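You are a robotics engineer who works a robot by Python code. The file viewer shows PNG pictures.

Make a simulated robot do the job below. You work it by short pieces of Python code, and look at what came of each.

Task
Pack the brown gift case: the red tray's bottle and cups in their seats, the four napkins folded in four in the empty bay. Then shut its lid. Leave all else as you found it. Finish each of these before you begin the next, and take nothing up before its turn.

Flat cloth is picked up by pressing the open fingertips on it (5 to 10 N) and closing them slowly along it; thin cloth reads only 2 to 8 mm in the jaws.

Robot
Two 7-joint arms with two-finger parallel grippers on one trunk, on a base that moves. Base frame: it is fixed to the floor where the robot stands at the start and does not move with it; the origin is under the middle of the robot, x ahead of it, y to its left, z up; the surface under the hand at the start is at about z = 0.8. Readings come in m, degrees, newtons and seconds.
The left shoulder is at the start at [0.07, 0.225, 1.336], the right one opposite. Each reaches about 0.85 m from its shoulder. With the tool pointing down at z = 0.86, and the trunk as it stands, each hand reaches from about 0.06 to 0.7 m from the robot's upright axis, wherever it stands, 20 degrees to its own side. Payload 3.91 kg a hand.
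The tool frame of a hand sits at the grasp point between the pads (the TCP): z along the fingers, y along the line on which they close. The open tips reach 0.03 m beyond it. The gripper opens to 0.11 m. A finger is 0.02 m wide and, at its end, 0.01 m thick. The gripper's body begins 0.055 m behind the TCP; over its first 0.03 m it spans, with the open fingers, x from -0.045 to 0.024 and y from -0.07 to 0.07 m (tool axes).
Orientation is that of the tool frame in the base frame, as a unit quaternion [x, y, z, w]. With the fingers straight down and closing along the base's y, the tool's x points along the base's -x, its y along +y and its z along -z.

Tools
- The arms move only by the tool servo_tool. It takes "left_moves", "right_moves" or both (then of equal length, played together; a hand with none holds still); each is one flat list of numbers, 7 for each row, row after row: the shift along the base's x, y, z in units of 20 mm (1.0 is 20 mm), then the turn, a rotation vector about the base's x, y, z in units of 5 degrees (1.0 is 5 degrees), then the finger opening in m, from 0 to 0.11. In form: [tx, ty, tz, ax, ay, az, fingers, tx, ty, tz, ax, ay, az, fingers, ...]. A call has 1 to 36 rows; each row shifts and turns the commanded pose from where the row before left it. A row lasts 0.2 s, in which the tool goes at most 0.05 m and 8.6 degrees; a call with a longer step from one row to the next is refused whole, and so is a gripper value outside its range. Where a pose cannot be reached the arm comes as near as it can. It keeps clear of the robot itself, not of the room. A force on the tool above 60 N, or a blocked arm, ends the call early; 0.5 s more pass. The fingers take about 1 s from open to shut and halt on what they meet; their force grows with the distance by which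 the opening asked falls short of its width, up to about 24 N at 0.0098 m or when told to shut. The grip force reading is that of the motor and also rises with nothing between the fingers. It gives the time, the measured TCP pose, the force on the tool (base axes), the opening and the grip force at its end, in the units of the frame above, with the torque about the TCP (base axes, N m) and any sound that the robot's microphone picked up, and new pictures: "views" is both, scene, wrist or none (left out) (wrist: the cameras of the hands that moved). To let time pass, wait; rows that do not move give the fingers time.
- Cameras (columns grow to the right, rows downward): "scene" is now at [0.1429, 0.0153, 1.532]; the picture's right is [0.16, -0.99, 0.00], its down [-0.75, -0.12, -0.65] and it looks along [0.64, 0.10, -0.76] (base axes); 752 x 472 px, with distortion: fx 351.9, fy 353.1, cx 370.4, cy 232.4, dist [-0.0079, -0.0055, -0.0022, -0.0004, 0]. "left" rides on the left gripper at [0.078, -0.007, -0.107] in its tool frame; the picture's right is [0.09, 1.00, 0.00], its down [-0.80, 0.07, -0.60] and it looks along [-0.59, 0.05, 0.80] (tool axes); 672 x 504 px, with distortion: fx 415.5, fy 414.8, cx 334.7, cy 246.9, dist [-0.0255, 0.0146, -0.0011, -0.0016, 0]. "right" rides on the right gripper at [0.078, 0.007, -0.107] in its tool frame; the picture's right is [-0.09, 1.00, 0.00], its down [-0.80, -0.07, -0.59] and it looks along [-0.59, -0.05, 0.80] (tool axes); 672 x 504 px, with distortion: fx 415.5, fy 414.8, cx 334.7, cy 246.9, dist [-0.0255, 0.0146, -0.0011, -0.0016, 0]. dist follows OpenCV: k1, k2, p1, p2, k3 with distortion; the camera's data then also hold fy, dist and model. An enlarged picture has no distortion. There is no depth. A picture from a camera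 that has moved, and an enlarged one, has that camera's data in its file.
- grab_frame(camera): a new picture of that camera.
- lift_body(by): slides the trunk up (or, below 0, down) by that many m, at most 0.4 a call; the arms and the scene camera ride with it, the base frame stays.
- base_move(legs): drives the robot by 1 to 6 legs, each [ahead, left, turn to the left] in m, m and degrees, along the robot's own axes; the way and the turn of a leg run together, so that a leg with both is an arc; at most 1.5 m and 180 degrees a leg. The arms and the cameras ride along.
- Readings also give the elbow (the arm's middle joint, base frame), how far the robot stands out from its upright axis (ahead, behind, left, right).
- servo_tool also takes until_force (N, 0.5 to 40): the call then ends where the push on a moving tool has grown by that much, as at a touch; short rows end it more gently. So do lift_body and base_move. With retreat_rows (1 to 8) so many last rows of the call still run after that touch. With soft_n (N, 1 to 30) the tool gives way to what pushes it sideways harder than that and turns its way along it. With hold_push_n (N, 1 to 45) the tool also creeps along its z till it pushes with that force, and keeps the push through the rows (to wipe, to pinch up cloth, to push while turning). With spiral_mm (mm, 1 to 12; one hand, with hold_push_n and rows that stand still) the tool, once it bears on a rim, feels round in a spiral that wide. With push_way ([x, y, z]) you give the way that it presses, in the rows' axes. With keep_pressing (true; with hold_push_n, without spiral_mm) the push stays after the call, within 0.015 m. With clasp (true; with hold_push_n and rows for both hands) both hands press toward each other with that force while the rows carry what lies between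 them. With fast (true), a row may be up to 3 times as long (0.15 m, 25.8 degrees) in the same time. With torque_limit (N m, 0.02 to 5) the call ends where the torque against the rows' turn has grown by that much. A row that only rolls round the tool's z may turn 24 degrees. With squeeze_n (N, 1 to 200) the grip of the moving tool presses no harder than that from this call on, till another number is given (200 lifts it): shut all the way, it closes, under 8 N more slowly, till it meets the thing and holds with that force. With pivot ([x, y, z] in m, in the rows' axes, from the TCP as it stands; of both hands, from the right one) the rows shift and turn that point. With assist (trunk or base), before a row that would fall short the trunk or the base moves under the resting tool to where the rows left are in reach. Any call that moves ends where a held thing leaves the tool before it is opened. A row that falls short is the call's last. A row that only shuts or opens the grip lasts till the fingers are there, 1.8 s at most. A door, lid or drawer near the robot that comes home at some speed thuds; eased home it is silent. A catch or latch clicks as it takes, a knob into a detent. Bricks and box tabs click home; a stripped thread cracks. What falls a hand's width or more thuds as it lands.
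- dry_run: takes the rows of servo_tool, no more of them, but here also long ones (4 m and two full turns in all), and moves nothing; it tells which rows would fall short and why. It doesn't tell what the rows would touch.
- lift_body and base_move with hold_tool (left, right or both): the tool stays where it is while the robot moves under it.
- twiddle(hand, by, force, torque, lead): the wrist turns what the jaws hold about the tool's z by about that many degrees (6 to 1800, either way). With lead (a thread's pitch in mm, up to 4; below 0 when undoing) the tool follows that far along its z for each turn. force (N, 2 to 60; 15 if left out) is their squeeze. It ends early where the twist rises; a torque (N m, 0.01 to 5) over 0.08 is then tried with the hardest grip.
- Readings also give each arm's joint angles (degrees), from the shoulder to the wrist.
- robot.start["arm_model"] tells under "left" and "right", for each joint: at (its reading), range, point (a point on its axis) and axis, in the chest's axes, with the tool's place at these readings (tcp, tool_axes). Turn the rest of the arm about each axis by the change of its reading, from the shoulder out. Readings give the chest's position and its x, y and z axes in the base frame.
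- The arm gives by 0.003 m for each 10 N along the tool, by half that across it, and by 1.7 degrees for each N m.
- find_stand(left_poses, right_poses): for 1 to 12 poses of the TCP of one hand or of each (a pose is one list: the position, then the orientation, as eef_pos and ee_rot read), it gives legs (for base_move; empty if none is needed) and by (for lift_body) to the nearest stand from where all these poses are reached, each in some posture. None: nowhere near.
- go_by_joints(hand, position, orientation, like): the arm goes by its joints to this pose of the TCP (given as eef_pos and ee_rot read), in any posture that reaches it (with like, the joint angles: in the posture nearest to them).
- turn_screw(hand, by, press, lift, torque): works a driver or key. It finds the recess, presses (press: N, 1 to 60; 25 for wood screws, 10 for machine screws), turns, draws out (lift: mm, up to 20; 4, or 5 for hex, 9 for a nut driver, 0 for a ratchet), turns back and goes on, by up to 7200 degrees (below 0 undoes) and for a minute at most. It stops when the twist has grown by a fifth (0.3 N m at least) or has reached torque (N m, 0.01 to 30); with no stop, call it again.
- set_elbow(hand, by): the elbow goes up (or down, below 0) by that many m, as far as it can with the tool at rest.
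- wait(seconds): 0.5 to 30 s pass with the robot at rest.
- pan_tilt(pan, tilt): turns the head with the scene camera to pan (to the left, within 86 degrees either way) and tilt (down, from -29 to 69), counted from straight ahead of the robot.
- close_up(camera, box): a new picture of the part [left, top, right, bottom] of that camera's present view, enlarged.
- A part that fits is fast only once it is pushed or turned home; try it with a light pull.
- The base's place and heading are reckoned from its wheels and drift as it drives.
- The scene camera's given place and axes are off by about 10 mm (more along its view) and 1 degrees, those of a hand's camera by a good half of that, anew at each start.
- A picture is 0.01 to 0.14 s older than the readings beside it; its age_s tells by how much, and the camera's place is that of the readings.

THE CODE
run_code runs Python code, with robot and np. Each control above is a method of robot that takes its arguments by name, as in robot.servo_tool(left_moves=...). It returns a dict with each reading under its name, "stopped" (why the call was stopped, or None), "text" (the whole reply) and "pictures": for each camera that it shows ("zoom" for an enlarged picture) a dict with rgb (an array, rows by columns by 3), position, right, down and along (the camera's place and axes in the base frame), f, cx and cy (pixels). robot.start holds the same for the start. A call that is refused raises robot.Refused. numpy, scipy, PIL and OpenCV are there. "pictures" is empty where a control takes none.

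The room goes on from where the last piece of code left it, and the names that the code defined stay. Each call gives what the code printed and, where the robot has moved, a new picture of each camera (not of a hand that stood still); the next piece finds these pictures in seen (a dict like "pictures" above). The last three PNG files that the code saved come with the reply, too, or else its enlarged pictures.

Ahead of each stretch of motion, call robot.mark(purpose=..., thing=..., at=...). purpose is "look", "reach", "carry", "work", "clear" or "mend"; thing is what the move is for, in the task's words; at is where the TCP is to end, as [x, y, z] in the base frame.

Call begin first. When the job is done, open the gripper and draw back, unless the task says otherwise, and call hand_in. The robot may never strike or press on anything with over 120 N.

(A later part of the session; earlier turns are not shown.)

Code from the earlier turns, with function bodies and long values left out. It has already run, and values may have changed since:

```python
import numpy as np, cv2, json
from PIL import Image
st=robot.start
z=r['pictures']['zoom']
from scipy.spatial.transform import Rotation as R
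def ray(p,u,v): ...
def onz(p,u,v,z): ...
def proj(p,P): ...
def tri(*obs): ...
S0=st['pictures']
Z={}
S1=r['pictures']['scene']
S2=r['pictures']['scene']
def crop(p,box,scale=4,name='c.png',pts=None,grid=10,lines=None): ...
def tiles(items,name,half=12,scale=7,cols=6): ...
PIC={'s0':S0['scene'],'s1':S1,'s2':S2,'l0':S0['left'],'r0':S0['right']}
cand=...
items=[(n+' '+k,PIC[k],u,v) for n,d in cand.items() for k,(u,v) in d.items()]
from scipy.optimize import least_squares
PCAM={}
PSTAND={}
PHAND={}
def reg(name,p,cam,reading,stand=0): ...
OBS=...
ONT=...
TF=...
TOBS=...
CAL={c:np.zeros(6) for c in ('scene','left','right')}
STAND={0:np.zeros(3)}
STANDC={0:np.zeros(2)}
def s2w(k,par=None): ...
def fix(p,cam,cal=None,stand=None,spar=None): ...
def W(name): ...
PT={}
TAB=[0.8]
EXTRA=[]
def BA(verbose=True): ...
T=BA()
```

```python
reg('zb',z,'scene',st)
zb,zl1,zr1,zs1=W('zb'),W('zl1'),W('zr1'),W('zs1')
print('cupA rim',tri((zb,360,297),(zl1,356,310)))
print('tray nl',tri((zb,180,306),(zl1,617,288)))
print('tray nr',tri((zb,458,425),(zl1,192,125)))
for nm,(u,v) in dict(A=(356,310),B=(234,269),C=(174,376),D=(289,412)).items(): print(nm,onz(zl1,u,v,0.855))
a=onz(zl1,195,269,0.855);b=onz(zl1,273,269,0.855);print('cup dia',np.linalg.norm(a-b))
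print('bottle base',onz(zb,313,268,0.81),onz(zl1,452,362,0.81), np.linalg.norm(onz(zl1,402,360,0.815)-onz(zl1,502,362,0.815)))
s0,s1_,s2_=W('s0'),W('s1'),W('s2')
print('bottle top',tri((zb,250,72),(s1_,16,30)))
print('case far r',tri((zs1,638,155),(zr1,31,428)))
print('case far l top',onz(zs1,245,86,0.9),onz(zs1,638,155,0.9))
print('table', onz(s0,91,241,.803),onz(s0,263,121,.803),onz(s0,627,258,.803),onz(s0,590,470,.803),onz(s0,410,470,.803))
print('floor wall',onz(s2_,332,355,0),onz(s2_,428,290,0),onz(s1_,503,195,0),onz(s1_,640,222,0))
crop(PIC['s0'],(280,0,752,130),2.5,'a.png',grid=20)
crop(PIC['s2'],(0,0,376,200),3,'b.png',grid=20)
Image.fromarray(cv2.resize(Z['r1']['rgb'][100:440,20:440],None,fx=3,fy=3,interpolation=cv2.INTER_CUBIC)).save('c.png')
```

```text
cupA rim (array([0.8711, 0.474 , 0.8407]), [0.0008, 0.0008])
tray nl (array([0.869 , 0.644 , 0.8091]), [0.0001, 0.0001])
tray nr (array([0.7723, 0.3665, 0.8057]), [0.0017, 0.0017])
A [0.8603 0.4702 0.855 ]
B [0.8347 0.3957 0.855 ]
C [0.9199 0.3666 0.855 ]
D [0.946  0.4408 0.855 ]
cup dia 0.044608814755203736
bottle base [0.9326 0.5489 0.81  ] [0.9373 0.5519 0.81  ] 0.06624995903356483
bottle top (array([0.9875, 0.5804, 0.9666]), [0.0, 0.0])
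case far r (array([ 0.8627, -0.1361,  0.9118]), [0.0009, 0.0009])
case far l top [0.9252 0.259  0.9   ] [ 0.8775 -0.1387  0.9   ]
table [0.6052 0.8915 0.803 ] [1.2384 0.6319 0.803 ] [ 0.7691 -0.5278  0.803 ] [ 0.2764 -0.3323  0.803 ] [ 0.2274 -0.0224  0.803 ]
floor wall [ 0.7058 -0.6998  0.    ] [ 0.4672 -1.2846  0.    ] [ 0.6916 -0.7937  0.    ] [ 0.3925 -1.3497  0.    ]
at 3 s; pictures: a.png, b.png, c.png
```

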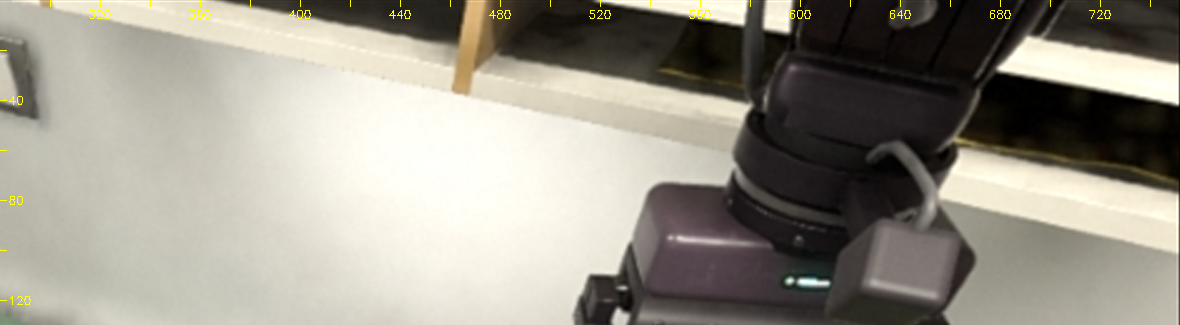

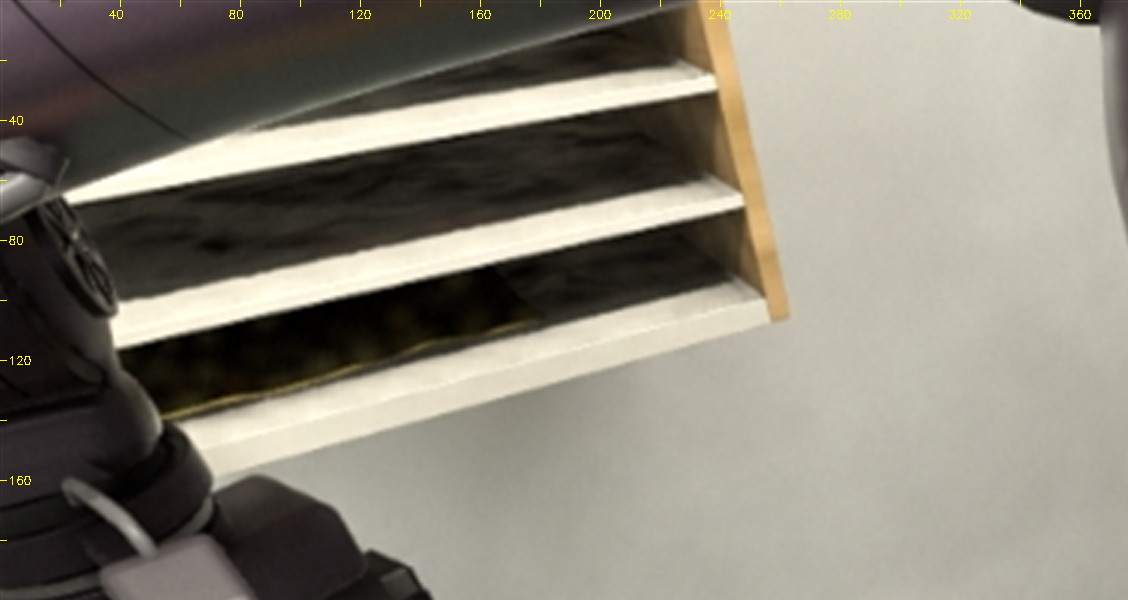

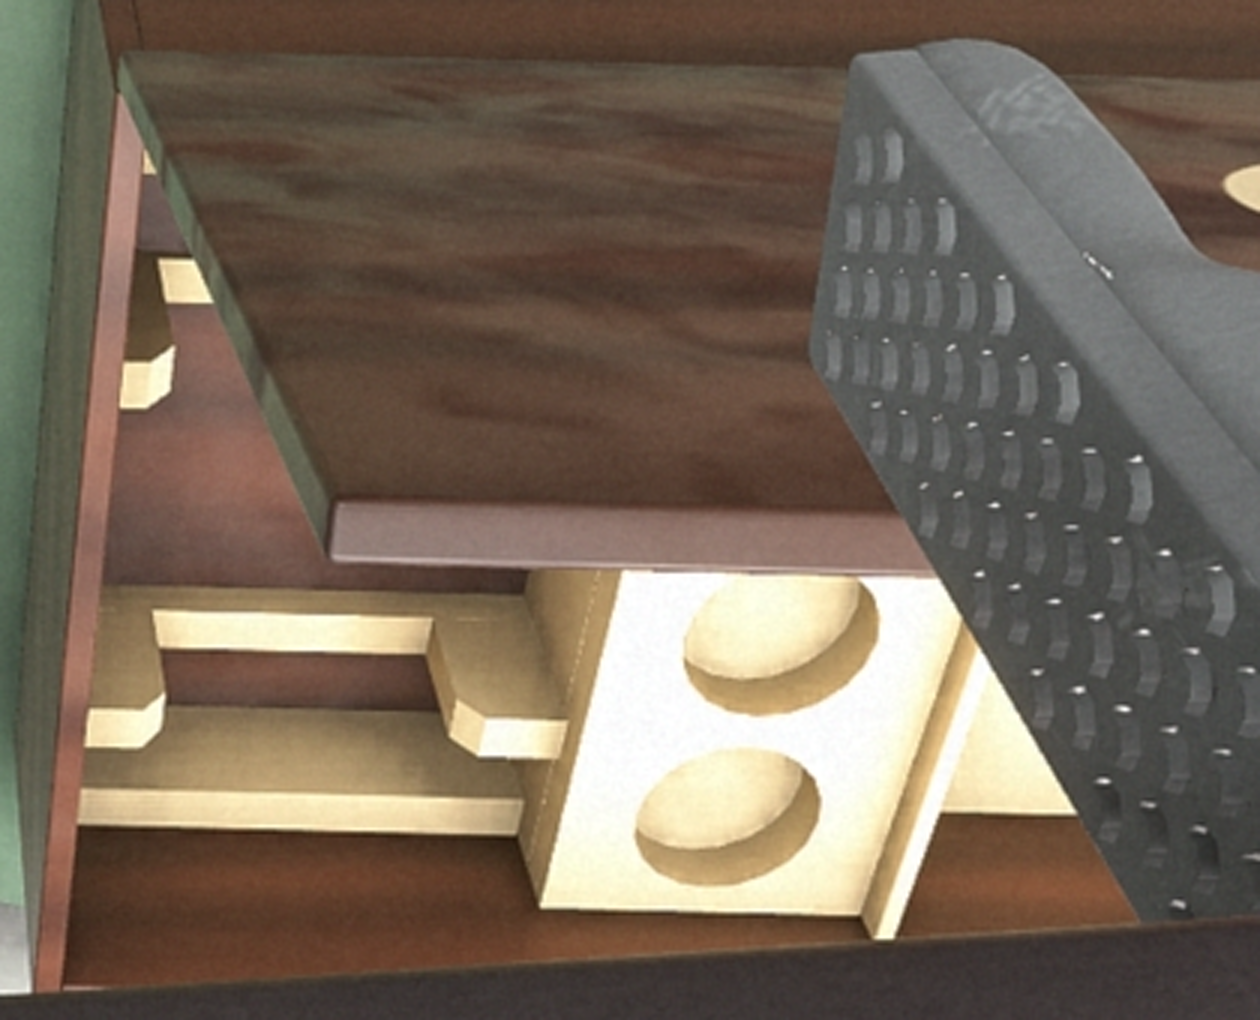

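```python
O=PT['case_nr'].copy();O[2]=0
ea=PT['case_nl']-PT['case_nr'];ea[2]=0;print(np.linalg.norm(ea));ea/=np.linalg.norm(ea);ed=np.array([ea[1],-ea[0],0]);ez=np.array([0,0,1.])
def cf(P): P=np.array(P)-O; return np.stack([P@ea,P@ed,P[...,2]],-1)
def fc(a,d,z): return O+a*ea+d*ed+z*ez
def ond(p,u,v,d):
    o,r_=ray(p,u,v); return o+r_*((d-(o-O)@ed)/(r_@ed))
def ona(p,u,v,a):
    o,r_=ray(p,u,v); return o+r_*((a-(o-O)@ea)/(r_@ea))
c3=lambda u,v:(20+(u-1)/3,100+(v-1)/3)
for n in ('lid_rt','lid_rb','lid_lt','lid_lb'): print(n,cf(PT[n]))
print('box top near', cf(ond(zs1,153,263,0)),cf(ond(zs1,607,362,0)))
print('far top corners',cf(ona(zs1,638,155,0)),cf(ona(zs1,245,86,0.397)), cf(ona(zr1,*c3(36,990),0)))
for zf in (0.813,):
    b=cf(onz(zr1,*c3(400,707),zf));print('stop base',b,'top',cf(ond(zr1,*c3(400,795),b[1])))
    t=cf(ond(zr1,*c3(400,795),b[1]));print(' far edge',cf(onz(zr1,*c3(400,832),t[2])),cf(onz(zr1,*c3(521,797),t[2])))
    b=cf(onz(zr1,*c3(300,590),zf));print('cradle base',b)
    for nm,uv in dict(nl=(153,609),nr=(433,618),chl=(163,693),chr=(455,698),tl=(143,709),tr=(486,717),end=(566,720)).items(): print('  ',nm,cf(ond(zr1,*c3(*uv),b[1])))
    t=cf(ond(zr1,*c3(486,717),b[1]));print('  far edge',cf(onz(zr1,*c3(482,757),t[2])))
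    print(' near cradle top',cf(onz(zr1,*c3(152,362),t[2])),cf(onz(zr1,*c3(146,408),t[2])))
    n_=cf(ond(zr1,*c3(153,609),b[1]));print(' near cradle notch',cf(onz(zr1,*c3(157,258),n_[2])),cf(onz(zr1,*c3(166,303),n_[2])))
    print(' near stop',cf(onz(zr1,*c3(146,150),0.85)),cf(onz(zr1,*c3(146,173),0.85)))
for dfar in (0.235,0.24):
  t=cf(ond(zr1,*c3(541,907),dfar));print('cup block far corners',t,cf(ond(zr1,*c3(862,915),dfar)),'divider',cf(ond(zr1,*c3(880,939),dfar)),cf(ond(zr1,*c3(895,939),dfar)),'bay floor',cf(ond(zr1,*c3(1000,812),dfar)))
  print(' seats',[cf(onz(zr1,*c3(*uv),t[2])) for uv in ((728,816),(637,830),(820,800),(782,640),(684,655),(878,620))])
eu=np.array([0.382,0.924,0]);eu/=np.linalg.norm(eu);ev=np.array([eu[1],-eu[0],0])
for v in (0.6,0.65,0.7,0.75,0.8,0.85):
    out=[]
    for p,uv in ((s0,(465,37)),(s0,(745,99)),(s2_,(263,106)),(s2_,(72,158))):
        o,d=ray(p,*uv);P=o+d*(v-o@ev)/(d@ev);out.append((round(P@eu,3),round(P[2],3)))
    print(v,out)
P=onz(s0,215,350,0);print('leg foot',P@eu,P@ev)
for uv in ((143,302),(175,327),(155,292),(186,318),(240,356)):
    P=onz(s0,*uv,0.74);print('handle',P@eu,P@ev)
```

```text
0.3973178462131748
lid_rt [-0.0001 -0.0583  1.1469]
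lid_rb [ 0.0028 -0.0013  0.8971]
lid_lt [ 0.3985 -0.0556  1.1441]
lid_lb [ 0.3981 -0.0047  0.9046]
box top near [0.3961 0.     0.8959] [0.0005 0.     0.8949]
far top corners [0.     0.2402 0.9086] [0.397  0.2448 0.9051] [0.     0.2364 0.9114]
stop base [0.1044 0.2201 0.813 ] top [0.0981 0.2201 0.8515]
 far edge [0.1    0.2328 0.8515] [0.13   0.2199 0.8515]
cradle base [0.0719 0.1818 0.813 ]
   nl [0.0317 0.1818 0.8234]
   nr [0.1054 0.1818 0.8246]
   chl [0.031  0.1818 0.8601]
   chr [0.1048 0.1818 0.8595]
   tl [0.0254 0.1818 0.867 ]
   tr [0.1112 0.1818 0.8671]
   end [0.1311 0.1818 0.8676]
  far edge [0.1123 0.1945 0.8671]
 near cradle top [0.0183 0.083  0.8671] [0.0181 0.0951 0.8671]
 near cradle notch [0.023  0.0794 0.8234] [0.0264 0.0914 0.8234]
 near stop [0.0144 0.0393 0.85  ] [0.0149 0.0448 0.85  ]
cup block far corners [0.1325 0.235  0.8779] [0.2158 0.235  0.8783] divider [0.2176 0.235  0.8874] [0.2215 0.235  0.8873] bay floor [0.2671 0.235  0.8348]
 seats [array([0.1738, 0.2032, 0.8779]), array([0.1519, 0.2084, 0.8779]), array([0.1955, 0.1974, 0.8779]), array([0.1742, 0.1485, 0.8779]), array([0.1518, 0.1536, 0.8779]), array([0.1955, 0.1421, 0.8779])]
cup block far corners [0.1346 0.24   0.8723] [0.2189 0.24   0.8727] divider [0.2207 0.24   0.8819] [0.2246 0.24   0.8817] bay floor [0.2707 0.24   0.8286]
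 seats [array([0.1764, 0.2078, 0.8723]), array([0.1543, 0.2131, 0.8723]), array([0.1984, 0.2019, 0.8723]), array([0.1768, 0.1526, 0.8723]), array([0.1541, 0.1577, 0.8723]), array([0.1983, 0.146 , 0.8723])]
0.6 [(np.float64(0.23), np.float64(1.352)), (np.float64(-0.074), np.float64(1.352)), (np.float64(-0.196), np.float64(1.351)), (np.float64(0.032), np.float64(1.352))]
0.65 [(np.float64(0.247), np.float64(1.332)), (np.float64(-0.089), np.float64(1.332)), (np.float64(-0.214), np.float64(1.33)), (np.float64(0.038), np.float64(1.332))]
0.7 [(np.float64(0.263), np.float64(1.313)), (np.float64(-0.104), np.float64(1.313)), (np.float64(-0.232), np.float64(1.309)), (np.float64(0.044), np.float64(1.311))]
0.75 [(np.float64(0.28), np.float64(1.294)), (np.float64(-0.119), np.float64(1.294)), (np.float64(-0.25), np.float64(1.288)), (np.float64(0.05), np.float64(1.29))]
0.8 [(np.float64(0.296), np.float64(1.274)), (np.float64(-0.134), np.float64(1.274)), (np.float64(-0.268), np.float64(1.268)), (np.float64(0.057), np.float64(1.27))]
0.85 [(np.float64(0.313), np.float64(1.255)), (np.float64(-0.15), np.float64(1.255)), (np.float64(-0.285), np.float64(1.247)), (np.float64(0.063), np.float64(1.249))]
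leg foot 1.0205762285493176 0.2636815314454295
handle 0.8224961177364388 0.1830304595945395
handle 0.6929716281549657 0.18200833588880197
handle 0.8214803739326064 0.21875963312057478
handle 0.6894594501392451 0.21262891327823635
handle 0.5032686816302258 0.21523462465175616
at 3 s; pictures: none, as the robot has not moved
```

```python
AM=st['arm_model']
def rotm(ax,th):
    x,y,z_=ax;c=np.cos(th);s_=np.sin(th);C=1-c
    return np.array([[c+x*x*C,x*y*C-z_*s_,x*z_*C+y*s_],[y*x*C+z_*s_,c+y*y*C,y*z_*C-x*s_],[z_*x*C-y*s_,z_*y*C+x*s_,c+z_*z_*C]])
MOD={h:dict(at=np.radians(AM[h]['at']),pt=np.array(AM[h]['point']),ax=np.array(AM[h]['axis'])/np.linalg.norm(AM[h]['axis'],axis=1)[:,None],tcp=np.array(AM[h]['tcp']),Rt=R.from_matrix(np.array(AM[h]['tool_axes']).T).as_matrix(),rng=np.radians(AM[h]['range'])) for h in AM}
def fk(h,q):
    m=MOD[h];Rm=np.eye(3);t=np.zeros(3);P=[];A=[]
    for i in range(7):
        P.append(Rm@m['pt'][i]+t);A.append(Rm@m['ax'][i])
        Ri=rotm(m['ax'][i],q[i]-m['at'][i]);t=Rm@(m['pt'][i]-Ri@m['pt'][i])+t;Rm=Rm@Ri
    return Rm@m['tcp']+t,Rm@m['Rt'],np.array(P),np.array(A)
for h in MOD:
    p,Rt,P,A=fk(h,np.zeros(7));print(h,p,'\n',Rt,'\n',P,'\n',A)
d=robot.dry_run(left_moves=[2,0,-5,0,0,0,0.11]);print(d)
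d=robot.dry_run(left_moves=[20,10,-18,0,0,0,0.11]);print(d)
d=robot.find_stand(left_poses=[[0.86,0.47,0.86,0,1,0,0],[0.86,0.046,0.89,0,1,0,0]]);print(d)
d=robot.find_stand(right_poses=[[0.76,-0.048,0.87,0,1,0,0]]);print(d)
d=robot.find_stand(left_poses=[[1.2,0.3,0.87,0,1,0,0]]);print(d)
```

```text
left [ 0.0682  0.2248 -0.8494] 
 [[-1.     -0.0001  0.004 ]
 [-0.0001  1.      0.0009]
 [-0.004   0.0009 -1.    ]] 
 [[ 0.0645  0.154   0.0006]
 [ 0.0645  0.224   0.0006]
 [ 0.0649  0.2241 -0.0894]
 [ 0.0858  0.2243 -0.2994]
 [ 0.067   0.2245 -0.5845]
 [ 0.0674  0.2246 -0.6594]
 [ 0.0676  0.2247 -0.7144]] 
 [[ 0.     -1.     -0.0008]
 [ 1.      0.      0.0041]
 [-0.0042 -0.0008  1.    ]
 [ 0.     -1.     -0.0009]
 [ 1.      0.0001  0.0041]
 [ 0.0001 -1.     -0.001 ]
 [-0.004  -0.0009  1.    ]]
right [ 0.0679 -0.2254 -0.8498] 
 [[-1.     -0.0001  0.0041]
 [-0.0001  1.      0.0007]
 [-0.0041  0.0007 -1.    ]] 
 [[ 0.0645 -0.156   0.0003]
 [ 0.0645 -0.226   0.0002]
 [ 0.0648 -0.2259 -0.0898]
 [ 0.0857 -0.2258 -0.2997]
 [ 0.0667 -0.2256 -0.5847]
 [ 0.0671 -0.2255 -0.6598]
 [ 0.0673 -0.2255 -0.7148]] 
 [[ 0.     -1.     -0.0008]
 [-1.     -0.0001 -0.004 ]
 [ 0.004   0.0008 -1.    ]
 [ 0.0001 -1.     -0.0008]
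 [-1.     -0.0001 -0.004 ]
 [ 0.0001 -1.     -0.0007]
 [ 0.0041  0.0007 -1.    ]]
{'stopped': None, 'text': 'every row is in reach', 'every row is in reach': '', 'pictures': {}}
{'stopped': None, 'text': 'left hand would fall short: row 1 (row 1: joint 2, 5 at its end (1 is at the shoulder); short by 0.44 m and 0.0 degrees; no clear posture reaches the last pose from here; it does with the base 0.45 m ahead and 0.0 to the left; with assist the robot looks for a place from which the rows are in reach)', 'left hand would fall short': 'row 1 (row 1: joint 2, 5 at its end (1 is at the shoulder); short by 0.44 m and 0.0 degrees; no clear posture reaches the last pose from here; it does with the base 0.45 m ahead and 0.0 to the left; with assist the robot looks for a place from which the rows are in reach)', 'pictures': {}}
{'stopped': None, 'text': 'legs: [[0.225, 0.075, 0.0], [0.0, 0.0, -30.0]]\nby: -0.2', 'legs': [[0.225, 0.075, 0.0], [0.0, 0.0, -30.0]], 'by': -0.2, 'pictures': {}}
{'stopped': None, 'text': 'legs: [[0.225, 0.075, 0.0]]\nby: -0.1', 'legs': [[0.225, 0.075, 0.0]], 'by': -0.1, 'pictures': {}}
{'stopped': None, 'text': 'legs: None\nby: None', 'legs': None, 'by': None, 'pictures': {}}
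at 3 s; pictures: scene
```

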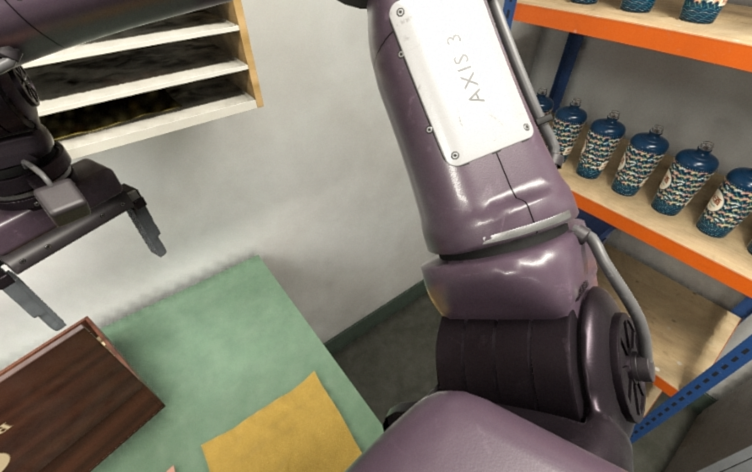

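```python
def uv2(u,v,z=0): return u*eu+v*ev+z*ez
def q_(**k):
    d=robot.find_stand(**k)
    if d['legs'] is None: return None
    x=np.array([-0.0031,0.0009]);th=0
    for a,b,c in d['legs']:
        x=x+np.array([a*np.cos(th)-b*np.sin(th),a*np.sin(th)+b*np.cos(th)]);th+=np.radians(c)
    return (round(x@eu[:2],3),round(x@ev[:2],3),round(np.degrees(th)+22.5),d['by'])
for u in (0.1,0.4,0.8):
    for v in (0.7,0.75,0.8,0.85,0.9,0.95,1.0):
        P=list(uv2(u,v,0.9))+[0,1,0,0]
        print(u,v,'L',q_(left_poses=[P]),'R',q_(right_poses=[P]))
for P in ([-1.2,0.3,0.9],[-1.5,0.3,0.9],[0,1.5,0.9],[-0.3,1.8,0.9]): print(P,q_(left_poses=[P+[0,1,0,0]]))
```

```text
0.1 0.7 L (np.float64(-0.0), np.float64(-0.003), -37, -0.1) R (np.float64(0.126), np.float64(0.107), 22, 0.0)
0.1 0.75 L (np.float64(0.126), np.float64(0.107), -37, -0.1) R (np.float64(0.155), np.float64(0.176), 22, 0.0)
0.1 0.8 L (np.float64(0.155), np.float64(0.176), -37, 0.0) R (np.float64(0.155), np.float64(0.176), 22, -0.1)
0.1 0.85 L (np.float64(0.155), np.float64(0.176), -37, -0.2) R (np.float64(0.253), np.float64(0.217), 22, -0.1)
0.1 0.9 L (np.float64(-0.481), np.float64(0.601), 22, 0.0) R (np.float64(0.253), np.float64(0.217), 22, -0.2)
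0.1 0.95 L (np.float64(-0.481), np.float64(0.601), 22, -0.1) R (np.float64(0.253), np.float64(0.217), 22, -0.2)
0.1 1.0 L (np.float64(-0.481), np.float64(0.601), 8, -0.1) R (np.float64(0.322), np.float64(0.188), 38, -0.2)
0.4 0.7 L (np.float64(0.155), np.float64(0.176), 8, -0.1) R (np.float64(0.253), np.float64(0.217), 22, 0.0)
0.4 0.75 L (np.float64(0.155), np.float64(0.176), 8, -0.2) R (np.float64(0.253), np.float64(0.217), 22, -0.1)
0.4 0.8 L (np.float64(0.155), np.float64(0.176), -7, -0.2) R (np.float64(0.322), np.float64(0.188), 22, -0.2)
0.4 0.85 L (np.float64(0.155), np.float64(0.176), -37, -0.1) R (np.float64(0.322), np.float64(0.188), 38, -0.1)
0.4 0.9 L (np.float64(0.155), np.float64(0.176), -37, -0.2) R (np.float64(0.392), np.float64(0.159), 52, -0.2)
0.4 0.95 L (np.float64(0.322), np.float64(0.188), -37, -0.2) R (np.float64(0.392), np.float64(0.159), 52, -0.2)
0.4 1.0 L None R None
0.8 0.7 L (np.float64(0.253), np.float64(0.217), -7, -0.1) R (np.float64(0.657), np.float64(0.212), 22, 0.0)
0.8 0.75 L (np.float64(0.322), np.float64(0.188), -7, -0.2) R (np.float64(0.657), np.float64(0.212), 22, -0.1)
0.8 0.8 L (np.float64(0.489), np.float64(0.2), -7, -0.1) R (np.float64(0.726), np.float64(0.183), 22, -0.2)
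0.8 0.85 L (np.float64(0.559), np.float64(0.171), -37, -0.1) R (np.float64(0.726), np.float64(0.183), 38, -0.2)
0.8 0.9 L (np.float64(0.559), np.float64(0.171), -37, -0.2) R (np.float64(0.726), np.float64(0.183), 38, -0.2)
0.8 0.95 L (np.float64(0.559), np.float64(0.171), -37, -0.2) R (np.float64(1.342), np.float64(0.497), 22, 0.0)
0.8 1.0 L None R (np.float64(1.342), np.float64(0.497), 22, -0.1)
[-1.2, 0.3, 0.9] (np.float64(-0.454), np.float64(-0.708), 22, -0.1)
[-1.5, 0.3, 0.9] (np.float64(-0.54), np.float64(-0.916), 38, -0.1)
[0, 1.5, 0.9] (np.float64(0.762), np.float64(-0.318), 22, 0.0)
[-0.3, 1.8, 0.9] (np.float64(0.925), np.float64(-0.71), 22, 0.0)
at 3 s; pictures: scene
```

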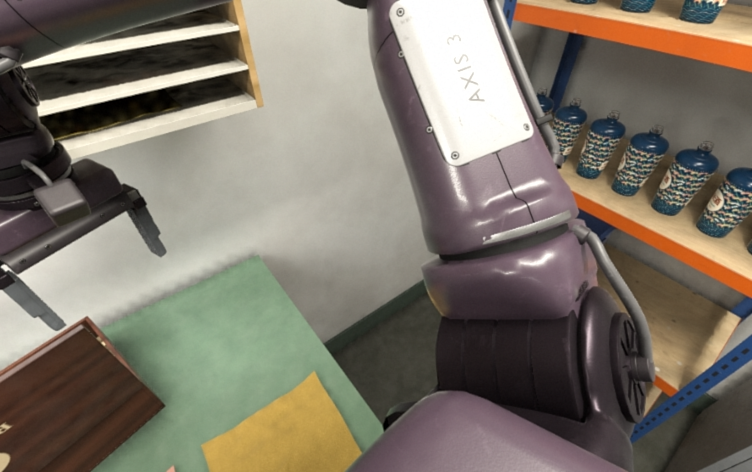

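```python
def chestT(reading):
    return np.array(reading['chest position']),np.array(reading['chest axes']).T
def standT(u,v,hd,z=1.3355):
    th=np.radians(hd)+np.arctan2(ev[1],ev[0])
    return uv2(u,v,z),rotm([0,0,1],th)
def FK(h,q,C):
    p,Rt,P,A=fk(h,q);return C[1]@p+C[0],C[1]@Rt,P@C[1].T+C[0],A@C[1].T
def rv(M):
    w=np.array([M[2,1]-M[1,2],M[0,2]-M[2,0],M[1,0]-M[0,1]])/2;s_=np.linalg.norm(w);c=(np.trace(M)-1)/2
    if s_<1e-6: return w if c>0 else R.from_matrix(M).as_rotvec()
    return w/s_*np.arctan2(s_,c)
def IK(h,p,Rt,C,q0,qp=None,it=60,kn=0.2,lim=np.radians(1)):
    q=np.array(q0,float);rg=MOD[h]['rng']
    for i in range(it):
        p1,R1,P,A=FK(h,q,C);e=np.r_[p-p1,0.25*rv(Rt@R1.T)]
        J=np.vstack([np.cross(A,p1-P).T,0.25*A.T])
        w=np.ones(7)
        for _ in range(3):
            Jw=J*w;Ji=Jw.T@np.linalg.inv(Jw@Jw.T+1e-5*np.eye(6)+0.02*(e@e)*np.eye(6));dq=Ji@e
            if qp is not None and i<it-8: dq=dq+(np.diag(w)-Ji@Jw)@(kn*(qp-q))
            bad=((q<=rg[:,0]+lim+1e-6)&(dq<0))|((q>=rg[:,1]-lim-1e-6)&(dq>0))
            if not (bad&(w>0)).any(): break
            w[bad]=0
        m=np.abs(dq).max()
        if m>0.4: dq*=0.4/m
        q=np.clip(q+dq,rg[:,0]+lim,rg[:,1]-lim)
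        if np.abs(dq).max()<2e-4: break
    p1,R1,P,A=FK(h,q,C);e=np.r_[p-p1,0.25*rv(Rt@R1.T)]
    return q,np.linalg.norm(e)
def margin(h,q): rg=MOD[h]['rng'];return np.degrees(np.minimum(q-rg[:,0],rg[:,1]-q))
def box(c,ax,half): return (np.array(c,float),np.array(ax,float),np.array(half,float))
def sdf(b,P):
    q=np.abs((P-b[0])@b[1].T)-b[2];return np.linalg.norm(np.maximum(q,0),axis=1)+np.minimum(q.max(1),0)
def mkobs():
    la=np.radians(13);lu=np.cos(la)*ez-np.sin(la)*ed;ln=np.cos(la)*ed+np.sin(la)*ez
    o={'lid':box(fc(0.199,0,0.899)+0.126*lu+0.004*ln,[ea,ln,lu],[0.2,0.005,0.127]),
    'tab':box(fc(0.199,0,0.899)+0.26*lu+0.004*ln,[ea,ln,lu],[0.035,0.005,0.015]),
    'shelf':box(uv2(0.43,0.76,1.345+0.3),[eu,ev,ez],[0.65,0.17,0.3]),
    'wall':box(uv2(0.4,1.02,1.2),[eu,ev,ez],[2,0.1,1.2]),
    'table':box(uv2(0.43,0.566,0.783),[eu,ev,ez],[0.625,0.347,0.02]),
    'wr':box(fc(0.004,0.126,0.85),[ea,ed,ez],[0.004,0.126,0.047]),'wl':box(fc(0.394,0.126,0.85),[ea,ed,ez],[0.004,0.126,0.047]),
    'wn':box(fc(0.199,0.004,0.85),[ea,ed,ez],[0.199,0.004,0.047]),'wf':box(fc(0.199,0.248,0.85),[ea,ed,ez],[0.199,0.004,0.047])}
    return o
OB=mkobs()
def handpts(w=0.11):
    pts=[];rad=[]
    for y in (-1,1):
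        for z_ in np.linspace(-0.05,0.025,6):
            for x in (-0.005,0.005): pts.append([x,y*(w/2+(0.005 if z_>0 else 0.01)),z_]);rad.append(0.006 if z_>0 else 0.009)
    for x in (-0.035,-0.01,0.014):
        for y in np.linspace(-0.06,0.06,5):
            for z_ in (-0.065,-0.09,-0.11): pts.append([x,y,z_]);rad.append(0.011)
    pts.append([0.085,0,-0.122]);rad.append(0.03)
    pts.append([0.05,0,-0.135]);rad.append(0.025)
    return np.array(pts),np.array(rad)
def armpts(h,q,C,w=0.11):
    p,Rt,P,A=FK(h,q,C);pts=[];rad=[];lab=[]
    for a,b,r_,n,l_ in ((P[1],P[3],0.058,7,'upper'),(P[3],P[4],0.052,8,'fore'),(P[4],P[5],0.05,3,'wrist'),(P[5],p-0.14*Rt[:,2],0.045,2,'flange')):
        for t in np.linspace(0,1,n): pts.append(a+(b-a)*t);rad.append(r_);lab.append(l_)
    hp,hr=handpts(w)
    return np.vstack([pts,hp@Rt.T+p]),np.r_[rad,hr],lab+['hand']*len(hr)
def clear(h,q,C,w=0.11,only=None,obs=None):
    P,r_,lab=armpts(h,q,C,w);out=[]
    m=np.ones(len(P),bool) if only is None else np.array([(l_=='hand')==(only=='hand') for l_ in lab])
    for n,b in (obs or OB).items():
        d=np.where(m,sdf(b,P)-r_,9);i=d.argmin();out.append((round(float(d[i]),3),n,lab[i]))
    return sorted(out)
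def toolR(zdir,xdir):
    z_=np.array(zdir,float);z_/=np.linalg.norm(z_);x=np.array(xdir,float);x-=z_*(x@z_);x/=np.linalg.norm(x);return np.stack([x,np.cross(z_,x),z_],1)
rs=np.random.RandomState(0)
def family(h,p,Rt,C,n=30):
    rg=MOD[h]['rng'];out=[]
    for i in range(n):
        q,e=IK(h,p,Rt,C,rg[:,0]+(rg[:,1]-rg[:,0])*rs.rand(7),it=40)
        if e<1e-3 and all(np.abs(q-o).max()>0.15 for o in out): out.append(q)
    return sorted(out,key=lambda q:FK(h,q,C)[2][3][2])
def show(h,p,Rt,C,w=0.08,n=30):
    for q in family(h,p,Rt,C,n):
        E=FK(h,q,C)[2][3];print('  ',np.degrees(q).round(0),'m',margin(h,q).min().round(0),'elb uvz',np.array([E@eu,E@ev,E[2]]).round(2),clear(h,q,C,w,'arm')[:2])
import time;t0=time.time()
C0=chestT(st)
for h in ('left','right'): print(FK(h,np.radians(st[h+'_joint angles']),C0)[0],st[h+'_eef_pos'],clear(h,np.radians(st[h+'_joint angles']),C0)[:2])
C=standT(0.35,0.16,-20)
Bt=np.array([0.937,0.552,0.89])
print('pick');show('left',Bt,toolR(ev-0.2*ez,ez),C)
print('place far neck');show('left',fc(0.068,0.135,0.865),toolR(-ez,ed),C)
print('place near neck');show('left',fc(0.068,0.135,0.865),toolR(-ez,-ed),C)
print('cup far');show('left',fc(0.179,0.212,0.895),toolR(-ez,-ed),C)
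print(time.time()-t0)
```

```text
[0.5019 0.3463 1.2713] [0.507, 0.347, 1.269] [(0.143, 'lid', 'hand'), (0.189, 'tab', 'hand')]
[ 0.4872 -0.1447  1.2705] [0.4924, -0.1435, 1.2688] [(0.019, 'shelf', 'hand'), (0.123, 'lid', 'hand')]
pick
   [ -5.  11.  88.  62. -67.   0. 166.] m 6.0 elb uvz [0.62 0.3  1.05] [(0.069, 'table', 'flange'), (0.121, 'lid', 'upper')]
   [ -25.   15.   59.   70.  -40.   22. -170.] m 2.0 elb uvz [0.67 0.23 1.07] [(0.069, 'table', 'flange'), (0.166, 'lid', 'upper')]
   [ -31.   18.   51.   72.  -29.   26. -161.] m 11.0 elb uvz [0.69 0.21 1.09] [(0.069, 'table', 'flange'), (0.174, 'lid', 'upper')]
   [ -44.   34.   24.   74.   12.   29. -129.] m 22.0 elb uvz [0.76 0.21 1.15] [(0.069, 'table', 'flange'), (0.189, 'lid', 'upper')]
   [ 48.  37. 144.  62.  66. -96. -14.] m 3.0 elb uvz [0.66 0.52 1.17] [(0.069, 'table', 'flange'), (0.077, 'lid', 'upper')]
   [ 50.  35. 144.  65.  57. -96.  -5.] m 3.0 elb uvz [0.65 0.52 1.17] [(0.069, 'table', 'flange'), (0.072, 'lid', 'upper')]
   [ 55.  32. 146.  72.  28. -97.  19.] m 1.0 elb uvz [0.63 0.54 1.18] [(0.066, 'lid', 'upper'), (0.069, 'table', 'flange')]
   [ -47.   49.    1.   70.   41.   22. -105.] m 19.0 elb uvz [0.8  0.25 1.19] [(0.069, 'table', 'flange'), (0.19, 'lid', 'upper')]
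   [-43.  59. -20.  65.  57.  11. -92.] m 23.0 elb uvz [0.81 0.3  1.21] [(0.069, 'table', 'flange'), (0.188, 'lid', 'upper')]
   [   5.   71. -104.   56.   79.  -22.  -69.] m 5.0 elb uvz [0.8  0.4  1.22] [(0.069, 'table', 'flange'), (0.171, 'shelf', 'upper')]
   [162. 110. 112.  59.  73.  -9. -76.] m 8.0 elb uvz [0.81 0.36 1.22] [(0.069, 'table', 'flange'), (0.18, 'lid', 'upper')]
   [169. 109. 101.  58.  75. -13. -74.] m 1.0 elb uvz [0.8  0.37 1.22] [(0.069, 'table', 'flange'), (0.178, 'lid', 'upper')]
   [ -5.  71. -89.  57.  77. -16. -72.] m 7.0 elb uvz [0.8  0.38 1.22] [(0.069, 'table', 'flange'), (0.176, 'lid', 'upper')]
place far neck
   [  29.   -8.  -13.   58.    7.  -88. -137.] m 15.0 elb uvz [0.44 0.44 1.09] [(-0.047, 'lid', 'fore'), (0.018, 'tab', 'fore')]
   [ 35.  -3. -11.  51. -42. -85. -92.] m 20.0 elb uvz [0.46 0.47 1.1 ] [(-0.052, 'lid', 'fore'), (0.03, 'tab', 'fore')]
   [ 38. -19.  -4.  42.  60. -76. 171.] m 1.0 elb uvz [0.38 0.44 1.13] [(-0.048, 'lid', 'fore'), (-0.025, 'tab', 'fore')]
   [ 42.   0. -18.  42. -61. -76. -71.] m 23.0 elb uvz [0.46 0.5  1.13] [(-0.048, 'lid', 'upper'), (0.037, 'tab', 'fore')]
   [ 42. -22.   5.  38.  66. -69. 162.] m 1.0 elb uvz [0.37 0.45 1.14] [(-0.049, 'lid', 'fore'), (-0.039, 'tab', 'fore')]
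   [ 52.   4. -39.  34. -71. -56. -52.] m 13.0 elb uvz [0.46 0.53 1.16] [(-0.011, 'lid', 'upper'), (0.047, 'tab', 'fore')]
   [ 57.   5. -52.  32. -73. -44. -45.] m 11.0 elb uvz [0.46 0.54 1.18] [(0.006, 'lid', 'upper'), (0.052, 'tab', 'fore')]
   [ 65.   5. -79.  33. -73. -20. -32.] m 11.0 elb uvz [0.45 0.56 1.21] [(0.033, 'lid', 'upper'), (0.059, 'tab', 'fore')]
   [ 71.   5. -99.  37. -69.  -3. -22.] m 15.0 elb uvz [0.45 0.57 1.24] [(0.053, 'lid', 'upper'), (0.055, 'shelf', 'upper')]
place near neck
   [ 29.  -7. -12.  58.   3. -88.  47.] m 16.0 elb uvz [0.44 0.44 1.09] [(-0.049, 'lid', 'fore'), (0.02, 'tab', 'fore')]
   [ 30.  -6. -12.  58.  -7. -88.  56.] m 17.0 elb uvz [0.45 0.44 1.09] [(-0.054, 'lid', 'fore'), (0.023, 'tab', 'fore')]
   [ 31.  -5. -10.  56. -22. -87.  70.] m 18.0 elb uvz [0.45 0.45 1.09] [(-0.048, 'lid', 'fore'), (0.028, 'tab', 'fore')]
   [ 32.  -4. -10.  54. -31. -86.  78.] m 19.0 elb uvz [0.45 0.46 1.09] [(-0.049, 'lid', 'fore'), (0.029, 'tab', 'fore')]
   [ 31. -12. -14.  53.  35. -86.  18.] m 11.0 elb uvz [0.42 0.44 1.1 ] [(-0.051, 'lid', 'fore'), (0.003, 'tab', 'fore')]
   [ 38.  -2. -13.  47. -52. -81.  99.] m 21.0 elb uvz [0.46 0.48 1.11] [(-0.059, 'lid', 'upper'), (0.032, 'tab', 'fore')]
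   [ 42. -22.   5.  38.  67. -69. -18.] m 1.0 elb uvz [0.37 0.45 1.14] [(-0.049, 'lid', 'fore'), (-0.04, 'tab', 'fore')]
   [ 59.   5. -61.  32. -74. -36. 140.] m 10.0 elb uvz [0.46 0.55 1.19] [(0.016, 'lid', 'upper'), (0.055, 'tab', 'fore')]
   [  71.    5. -101.   37.  -68.   -1.  160.] m 12.0 elb uvz [0.45 0.57 1.24] [(0.052, 'shelf', 'upper'), (0.055, 'lid', 'upper')]
   [  85.   -0. -141.   50.  -44.   26. -171.] m 1.0 elb uvz [0.42 0.57 1.3 ] [(-0.007, 'shelf', 'upper'), (0.073, 'tab', 'fore')]
cup far
   [ 26.   0.   3.  69. -10. -95.  43.] m 20.0 elb uvz [0.49 0.44 1.08] [(-0.046, 'lid', 'fore'), (0.073, 'tab', 'fore')]
   [ 29.  -1.  -7.  64.  42. -94.  -0.] m 21.0 elb uvz [0.48 0.45 1.08] [(-0.051, 'lid', 'fore'), (0.048, 'tab', 'fore')]
   [ 37.  -5.  -4.  52.  73. -88. -31.] m 11.0 elb uvz [0.44 0.47 1.11] [(-0.046, 'lid', 'fore'), (0.019, 'tab', 'fore')]
   [ 39.   8.   2.  49. -77. -85. 106.] m 7.0 elb uvz [0.51 0.5  1.12] [(-0.051, 'lid', 'upper'), (0.089, 'wall', 'fore')]
   [ 43. -12.  11.  46.  83. -74. -47.] m 1.0 elb uvz [0.41 0.48 1.14] [(-0.05, 'lid', 'upper'), (-0.008, 'tab', 'fore')]
   [ 55.  23. -51.  46. -82. -38. 135.] m 2.0 elb uvz [0.56 0.56 1.19] [(0.032, 'lid', 'upper'), (0.067, 'wall', 'fore')]
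   [ 59.  25. -61.  47. -80. -30. 138.] m 4.0 elb uvz [0.56 0.57 1.2 ] [(0.045, 'lid', 'upper'), (0.07, 'wall', 'fore')]
   [ 70.  27. -89.  52. -73.  -9. 149.] m 11.0 elb uvz [0.56 0.58 1.24] [(0.043, 'shelf', 'upper'), (0.077, 'lid', 'upper')]
   [  75.   27. -101.   54.  -69.   -0.  154.] m 15.0 elb uvz [0.56 0.59 1.26] [(0.023, 'shelf', 'upper'), (0.089, 'wall', 'fore')]
   [  91.  -19.  137.   62.   48.   21. -105.] m 4.0 elb uvz [0.36 0.54 1.33] [(-0.006, 'shelf', 'fore'), (0.092, 'wall', 'wrist')]
0.3934953212738037
at 3 s; pictures: none, as the robot has not moved
```

```python
def nullscan(h,p,Rt,C,q0,step=0.12,n=30):
    q,e=IK(h,p,Rt,C,q0)
    if e>1e-3: return []
    out=[q]
    for sgn in (1,-1):
        qq=q.copy();prev=None;lst=[]
        for i in range(n):
            p1,R1,P,A=FK(h,qq,C);J=np.vstack([np.cross(A,p1-P).T,0.25*A.T]);nv=np.linalg.svd(J)[2][-1]
            if prev is None: nv=nv*sgn*np.sign(nv[2]+1e-9)
            elif nv@prev<0: nv=-nv
            prev=nv;qn=qq+step*nv
            if margin(h,qn).min()<1.5: break
            qq,e=IK(h,p,Rt,C,qn,it=6)
            if e>1e-3: break
            lst.append(qq)
        out=out+lst if sgn==1 else lst[::-1]+out
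    return out
def score(h,q,C,w=0.08): return min(clear(h,q,C,w,'arm')[0][0],margin(h,q).min()*0.008)
def best(h,p,Rt,C,seeds):
    b=(-1,None)
    for q0 in seeds:
        L=nullscan(h,p,Rt,C,np.radians(q0),step=0.17,n=14)
        for q in L:
            s_=score(h,q,C)
            if s_>b[0]: b=(s_,q)
        if L: break
    return b
t0=time.time();res=[]
poses=[(fc(0.068,0.135,0.865),toolR(-ez,ed)),(fc(0.068,0.135,0.96),toolR(-ez,ed)),(fc(0.179,0.212,0.895),toolR(-ez,ed)),(fc(0.179,0.045,0.895),toolR(-ez,ed))]
for u in (0.25,0.33,0.41,0.49):
  for hd in (-15,-30,-45):
    for zc in (1.14,1.22,1.30):
        C=standT(u,0.17 if hd>-40 else 0.15,hd,zc)
        sc=[best('left',p,Rt,C,[[71,15,-99,45,-69,-3,-22],[60,40,-60,60,-60,-30,-30]])[0] for p,Rt in poses]
        res.append((round(min(sc),3),u,hd,zc,np.round(sc,3)))
for r_ in sorted(res,key=lambda x:-x[0])[:14]: print(r_)
print(time.time()-t0)
```

```text
(0.02, 0.25, -45, 1.22, array([0.029, 0.02 , 0.03 , 0.02 ]))
(0.02, 0.41, -15, 1.22, array([0.028, 0.035, 0.054, 0.02 ]))
(0.02, 0.49, -30, 1.22, array([0.039, 0.028, 0.06 , 0.02 ]))
(np.float64(0.019), 0.41, -30, 1.22, array([0.032, 0.019, 0.051, 0.02 ]))
(0.018, 0.41, -15, 1.3, array([0.018, 0.029, 0.06 , 0.02 ]))
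(0.017, 0.49, -45, 1.22, array([0.037, 0.017, 0.054, 0.02 ]))
(np.float64(0.016), 0.33, -15, 1.22, array([0.033, 0.016, 0.038, 0.02 ]))
(0.016, 0.33, -45, 1.22, array([0.028, 0.016, 0.031, 0.02 ]))
(0.016, 0.49, -30, 1.3, array([0.05 , 0.016, 0.051, 0.02 ]))
(0.015, 0.25, -30, 1.22, array([0.032, 0.015, 0.03 , 0.02 ]))
(np.float64(0.015), 0.41, -45, 1.22, array([0.026, 0.015, 0.035, 0.02 ]))
(0.014, 0.33, -15, 1.14, array([0.014, 0.017, 0.017, 0.02 ]))
(np.float64(0.014), 0.33, -30, 1.22, array([0.032, 0.014, 0.033, 0.02 ]))
(0.014, 0.33, -45, 1.3, array([0.051, 0.014, 0.05 , 0.02 ]))
1.3926949501037598
at 3 s; pictures: none, as the robot has not moved
```

```python
def score(h,q,C,w=0.08):
    P,r_,lab=armpts(h,q,C,w);m=np.array([l_ in('upper','fore') for l_ in lab])
    d=min((sdf(OB[n],P[m])-r_[m]).min() for n in ('lid','tab','shelf','wall','table','wl','wr'))
    return min(d,margin(h,q).min()*0.008)
t0=time.time()
def search(h,poses,us,hds,zs,seeds,top=8):
    res=[]
    for u in us:
      for hd in hds:
        for zc in zs:
            C=standT(u,0.17 if abs(hd)<40 else (0.15 if abs(hd)<55 else 0.1),hd,zc)
            bb=[best(h,p,Rt,C,seeds) for p,Rt in poses];sc=[b[0] for b in bb]
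            res.append((round(float(min(sc)),3),u,hd,zc,np.round(sc,3),[None if b[1] is None else np.degrees(b[1]).round().astype(int).tolist() for b in bb[:2]]))
    for r_ in sorted(res,key=lambda x:-x[0])[:top]: print(r_)
sl=[[71,15,-99,45,-69,-3,-22],[60,40,-60,60,-60,-30,-30]]
print('cups');search('left',[(fc(0.179,0.212,0.895),toolR(-ez,ed)),(fc(0.179,0.045,0.895),toolR(-ez,ed)),(fc(0.179,0.212,0.95),toolR(-ez,ed))],(0.41,0.49,0.57,0.65),(-15,-30,-45),(1.14,1.22,1.3),sl)
print('bottle');search('left',[(fc(0.068,0.135,0.865),toolR(-ez,ed)),(fc(0.068,0.135,0.96),toolR(-ez,ed))],(0.41,0.49,0.55,0.61),(-15,-30,-45,-60),(1.14,1.22,1.3),sl)
print(time.time()-t0)
```

```text
cups
(0.046, 0.65, -30, 1.3, array([0.072, 0.046, 0.093]), [[62, -13, -7, 14, -4, -77, -116], [73, -17, -89, 23, -78, -11, -6]])
(0.042, 0.49, -15, 1.3, array([0.057, 0.051, 0.042]), [[80, -15, -137, 19, -62, 37, -11], [77, 0, -99, 65, -76, -8, 5]])
(0.038, 0.49, -15, 1.22, array([0.057, 0.038, 0.039]), [[93, -8, -127, 36, -68, 32, -10], [89, 2, -101, 74, -79, 3, 13]])
(0.033, 0.57, -30, 1.22, array([0.068, 0.038, 0.033]), [[91, 6, -114, 40, -75, 19, -8], [89, 9, -101, 73, -79, 3, 20]])
(0.032, 0.57, -15, 1.22, array([0.037, 0.032, 0.037]), [[70, -18, -11, 13, -39, -83, -89], [88, -17, -102, 47, -80, 6, 6]])
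(0.032, 0.65, -45, 1.22, array([0.066, 0.037, 0.032]), [[92, 15, -120, 36, -73, 25, -4], [89, 17, -101, 66, -79, 4, 20]])
(0.03, 0.41, -15, 1.22, array([0.054, 0.041, 0.03 ]), [[93, 12, -113, 56, -73, 16, -14], [90, 17, -102, 91, -78, 0, 15]])
(0.03, 0.49, -45, 1.14, array([0.042, 0.03 , 0.033]), [[114, 50, -126, 82, -76, 18, 0], [110, 48, -112, 109, -79, 11, 30]])
bottle
(0.028, 0.41, -15, 1.22, array([0.028, 0.035]), [[96, -14, -140, 46, -52, 38, 11], [98, -10, -114, 40, -80, 25, -9]])
(0.028, 0.49, -30, 1.22, array([0.039, 0.028]), [[97, -4, -140, 49, -52, 37, 18], [99, 1, -114, 44, -80, 23, -1]])
(0.028, 0.55, -45, 1.22, array([0.043, 0.028]), [[96, 11, -136, 48, -57, 33, 16], [99, 15, -115, 46, -80, 22, 2]])
(0.024, 0.55, -60, 1.22, array([0.035, 0.024]), [[100, 36, -138, 58, -57, 28, 13], [102, 41, -117, 56, -80, 18, 0]])
(0.02, 0.49, -60, 1.22, array([0.03, 0.02]), [[102, 50, -132, 70, -61, 18, 8], [106, 54, -117, 72, -80, 14, 2]])
(0.019, 0.41, -30, 1.22, array([0.032, 0.019]), [[99, 15, -128, 69, -59, 21, 12], [99, 21, -105, 69, -82, 12, 3]])
(0.019, 0.55, -60, 1.3, array([0.051, 0.019]), [[75, 34, -100, 36, -69, 8, -10], [82, 41, -90, 47, -82, 0, -8]])
(0.019, 0.61, -60, 1.22, array([0.019, 0.037]), [[93, 21, -143, 37, -55, 41, 13], [99, 23, -130, 34, -76, 34, -2]])
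2.413282871246338
at 3 s; pictures: none, as the robot has not moved
```

```python
sr=[[71,15,-99,45,-69,-3,-22],[60,40,-60,60,-60,-30,-30],[71,15,-99,45,-69,-3,100]]
for x in (ed,-ed):
  print('bottle R');search('right',[(fc(0.068,0.135,0.865),toolR(-ez,x)),(fc(0.068,0.135,0.96),toolR(-ez,x))],(-0.1,0.0,0.1,0.2,0.3),(0,15,30,45),(1.14,1.22,1.3),sr,5)
print('cups R');search('right',[(fc(0.179,0.212,0.895),toolR(-ez,ed)),(fc(0.179,0.045,0.895),toolR(-ez,ed))],(0.1,0.2,0.3,0.4,0.5),(15,30,45),(1.22,1.3,1.38),sr,5)
```

```text
bottle R
(0.033, 0.0, 45, 1.14, array([0.049, 0.033]), [[102, 30, -116, 68, -75, 17, -23], [117, 27, -124, 70, -79, 29, -23]])
(0.031, -0.1, 45, 1.3, array([0.031, 0.039]), [[60, 2, -14, 16, -43, -70, -104], [84, -6, -133, 10, -73, 40, -36]])
(0.029, 0.1, 30, 1.14, array([0.046, 0.029]), [[102, 25, -114, 76, -75, 16, -25], [116, 23, -119, 77, -78, 28, -25]])
(0.025, 0.1, 45, 1.14, array([0.06 , 0.025]), [[107, 50, -117, 89, -76, 11, -23], [126, 45, -129, 90, -78, 25, -22]])
(0.025, 0.2, 30, 1.14, array([0.047, 0.025]), [[106, 43, -115, 92, -75, 11, -28], [123, 40, -123, 94, -79, 24, -27]])
bottle R
(0.04, -0.1, 45, 1.22, array([0.04, 0.04]), [[68, 3, -15, 17, -69, -74, 100], [98, 2, -130, 30, -76, 38, 149]])
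(0.033, 0.0, 45, 1.14, array([0.049, 0.033]), [[102, 30, -116, 68, -76, 17, 157], [117, 27, -124, 70, -79, 29, 157]])
(0.03, -0.1, 45, 1.3, array([0.03 , 0.061]), [[63, 1, -18, 10, -44, -67, 78], [72, 3, -20, 13, -73, -69, 104]])
(0.029, 0.1, 30, 1.14, array([0.046, 0.029]), [[102, 25, -114, 76, -75, 16, 155], [116, 23, -119, 77, -78, 28, 155]])
(0.027, 0.1, 45, 1.14, array([0.06 , 0.027]), [[107, 50, -117, 89, -76, 11, 157], [126, 46, -129, 90, -79, 24, 158]])
cups R
(0.037, 0.2, 45, 1.3, array([0.037, 0.037]), [[75, 39, -92, 58, -74, -3, -42], [67, 54, -88, 103, -76, -16, -14]])
(0.036, 0.1, 45, 1.3, array([0.039, 0.036]), [[81, 11, -119, 26, -68, 23, -39], [75, 35, -95, 84, -76, -11, -12]])
(0.034, 0.2, 45, 1.22, array([0.034, 0.039]), [[97, 41, -117, 70, -71, 13, -31], [99, 54, -114, 112, -73, -1, -4]])
(0.033, 0.1, 45, 1.22, array([0.037, 0.033]), [[97, 17, -132, 47, -64, 32, -26], [94, 36, -107, 93, -75, 2, -4]])
(0.033, 0.3, 45, 1.22, array([0.033, 0.033]), [[105, 58, -124, 86, -70, 9, -34], [116, 73, -133, 125, -71, -4, -12]])
at 3 s; pictures: none, as the robot has not moved
```

```python
zz=robot.close_up(camera='scene',box=[560,90,752,240])['pictures']['zoom']
zz2=robot.close_up(camera='scene',box=[130,0,290,130])['pictures']['zoom'];reg('zsh2',zz2,'scene',st)
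a=crop(zb,(200,40,400,310),3.5,None,grid=10)
b=crop(s1_,(0,15,110,115),9,None,grid=10)
H=max(a.shape[0],b.shape[0]);pad=lambda x,H:np.pad(x,((0,H-x.shape[0]),(0,0),(0,0)))
Image.fromarray(np.hstack([pad(a,H),pad(b,H)])).save('a.png')
Image.fromarray(np.hstack([zz['rgb'],pad(zz2['rgb'],zz['rgb'].shape[0]) if zz2['rgb'].shape[0]<=zz['rgb'].shape[0] else zz2['rgb'][:zz['rgb'].shape[0]]])).save('b.png')
```

```text
at 3 s; pictures: a.png, b.png
```

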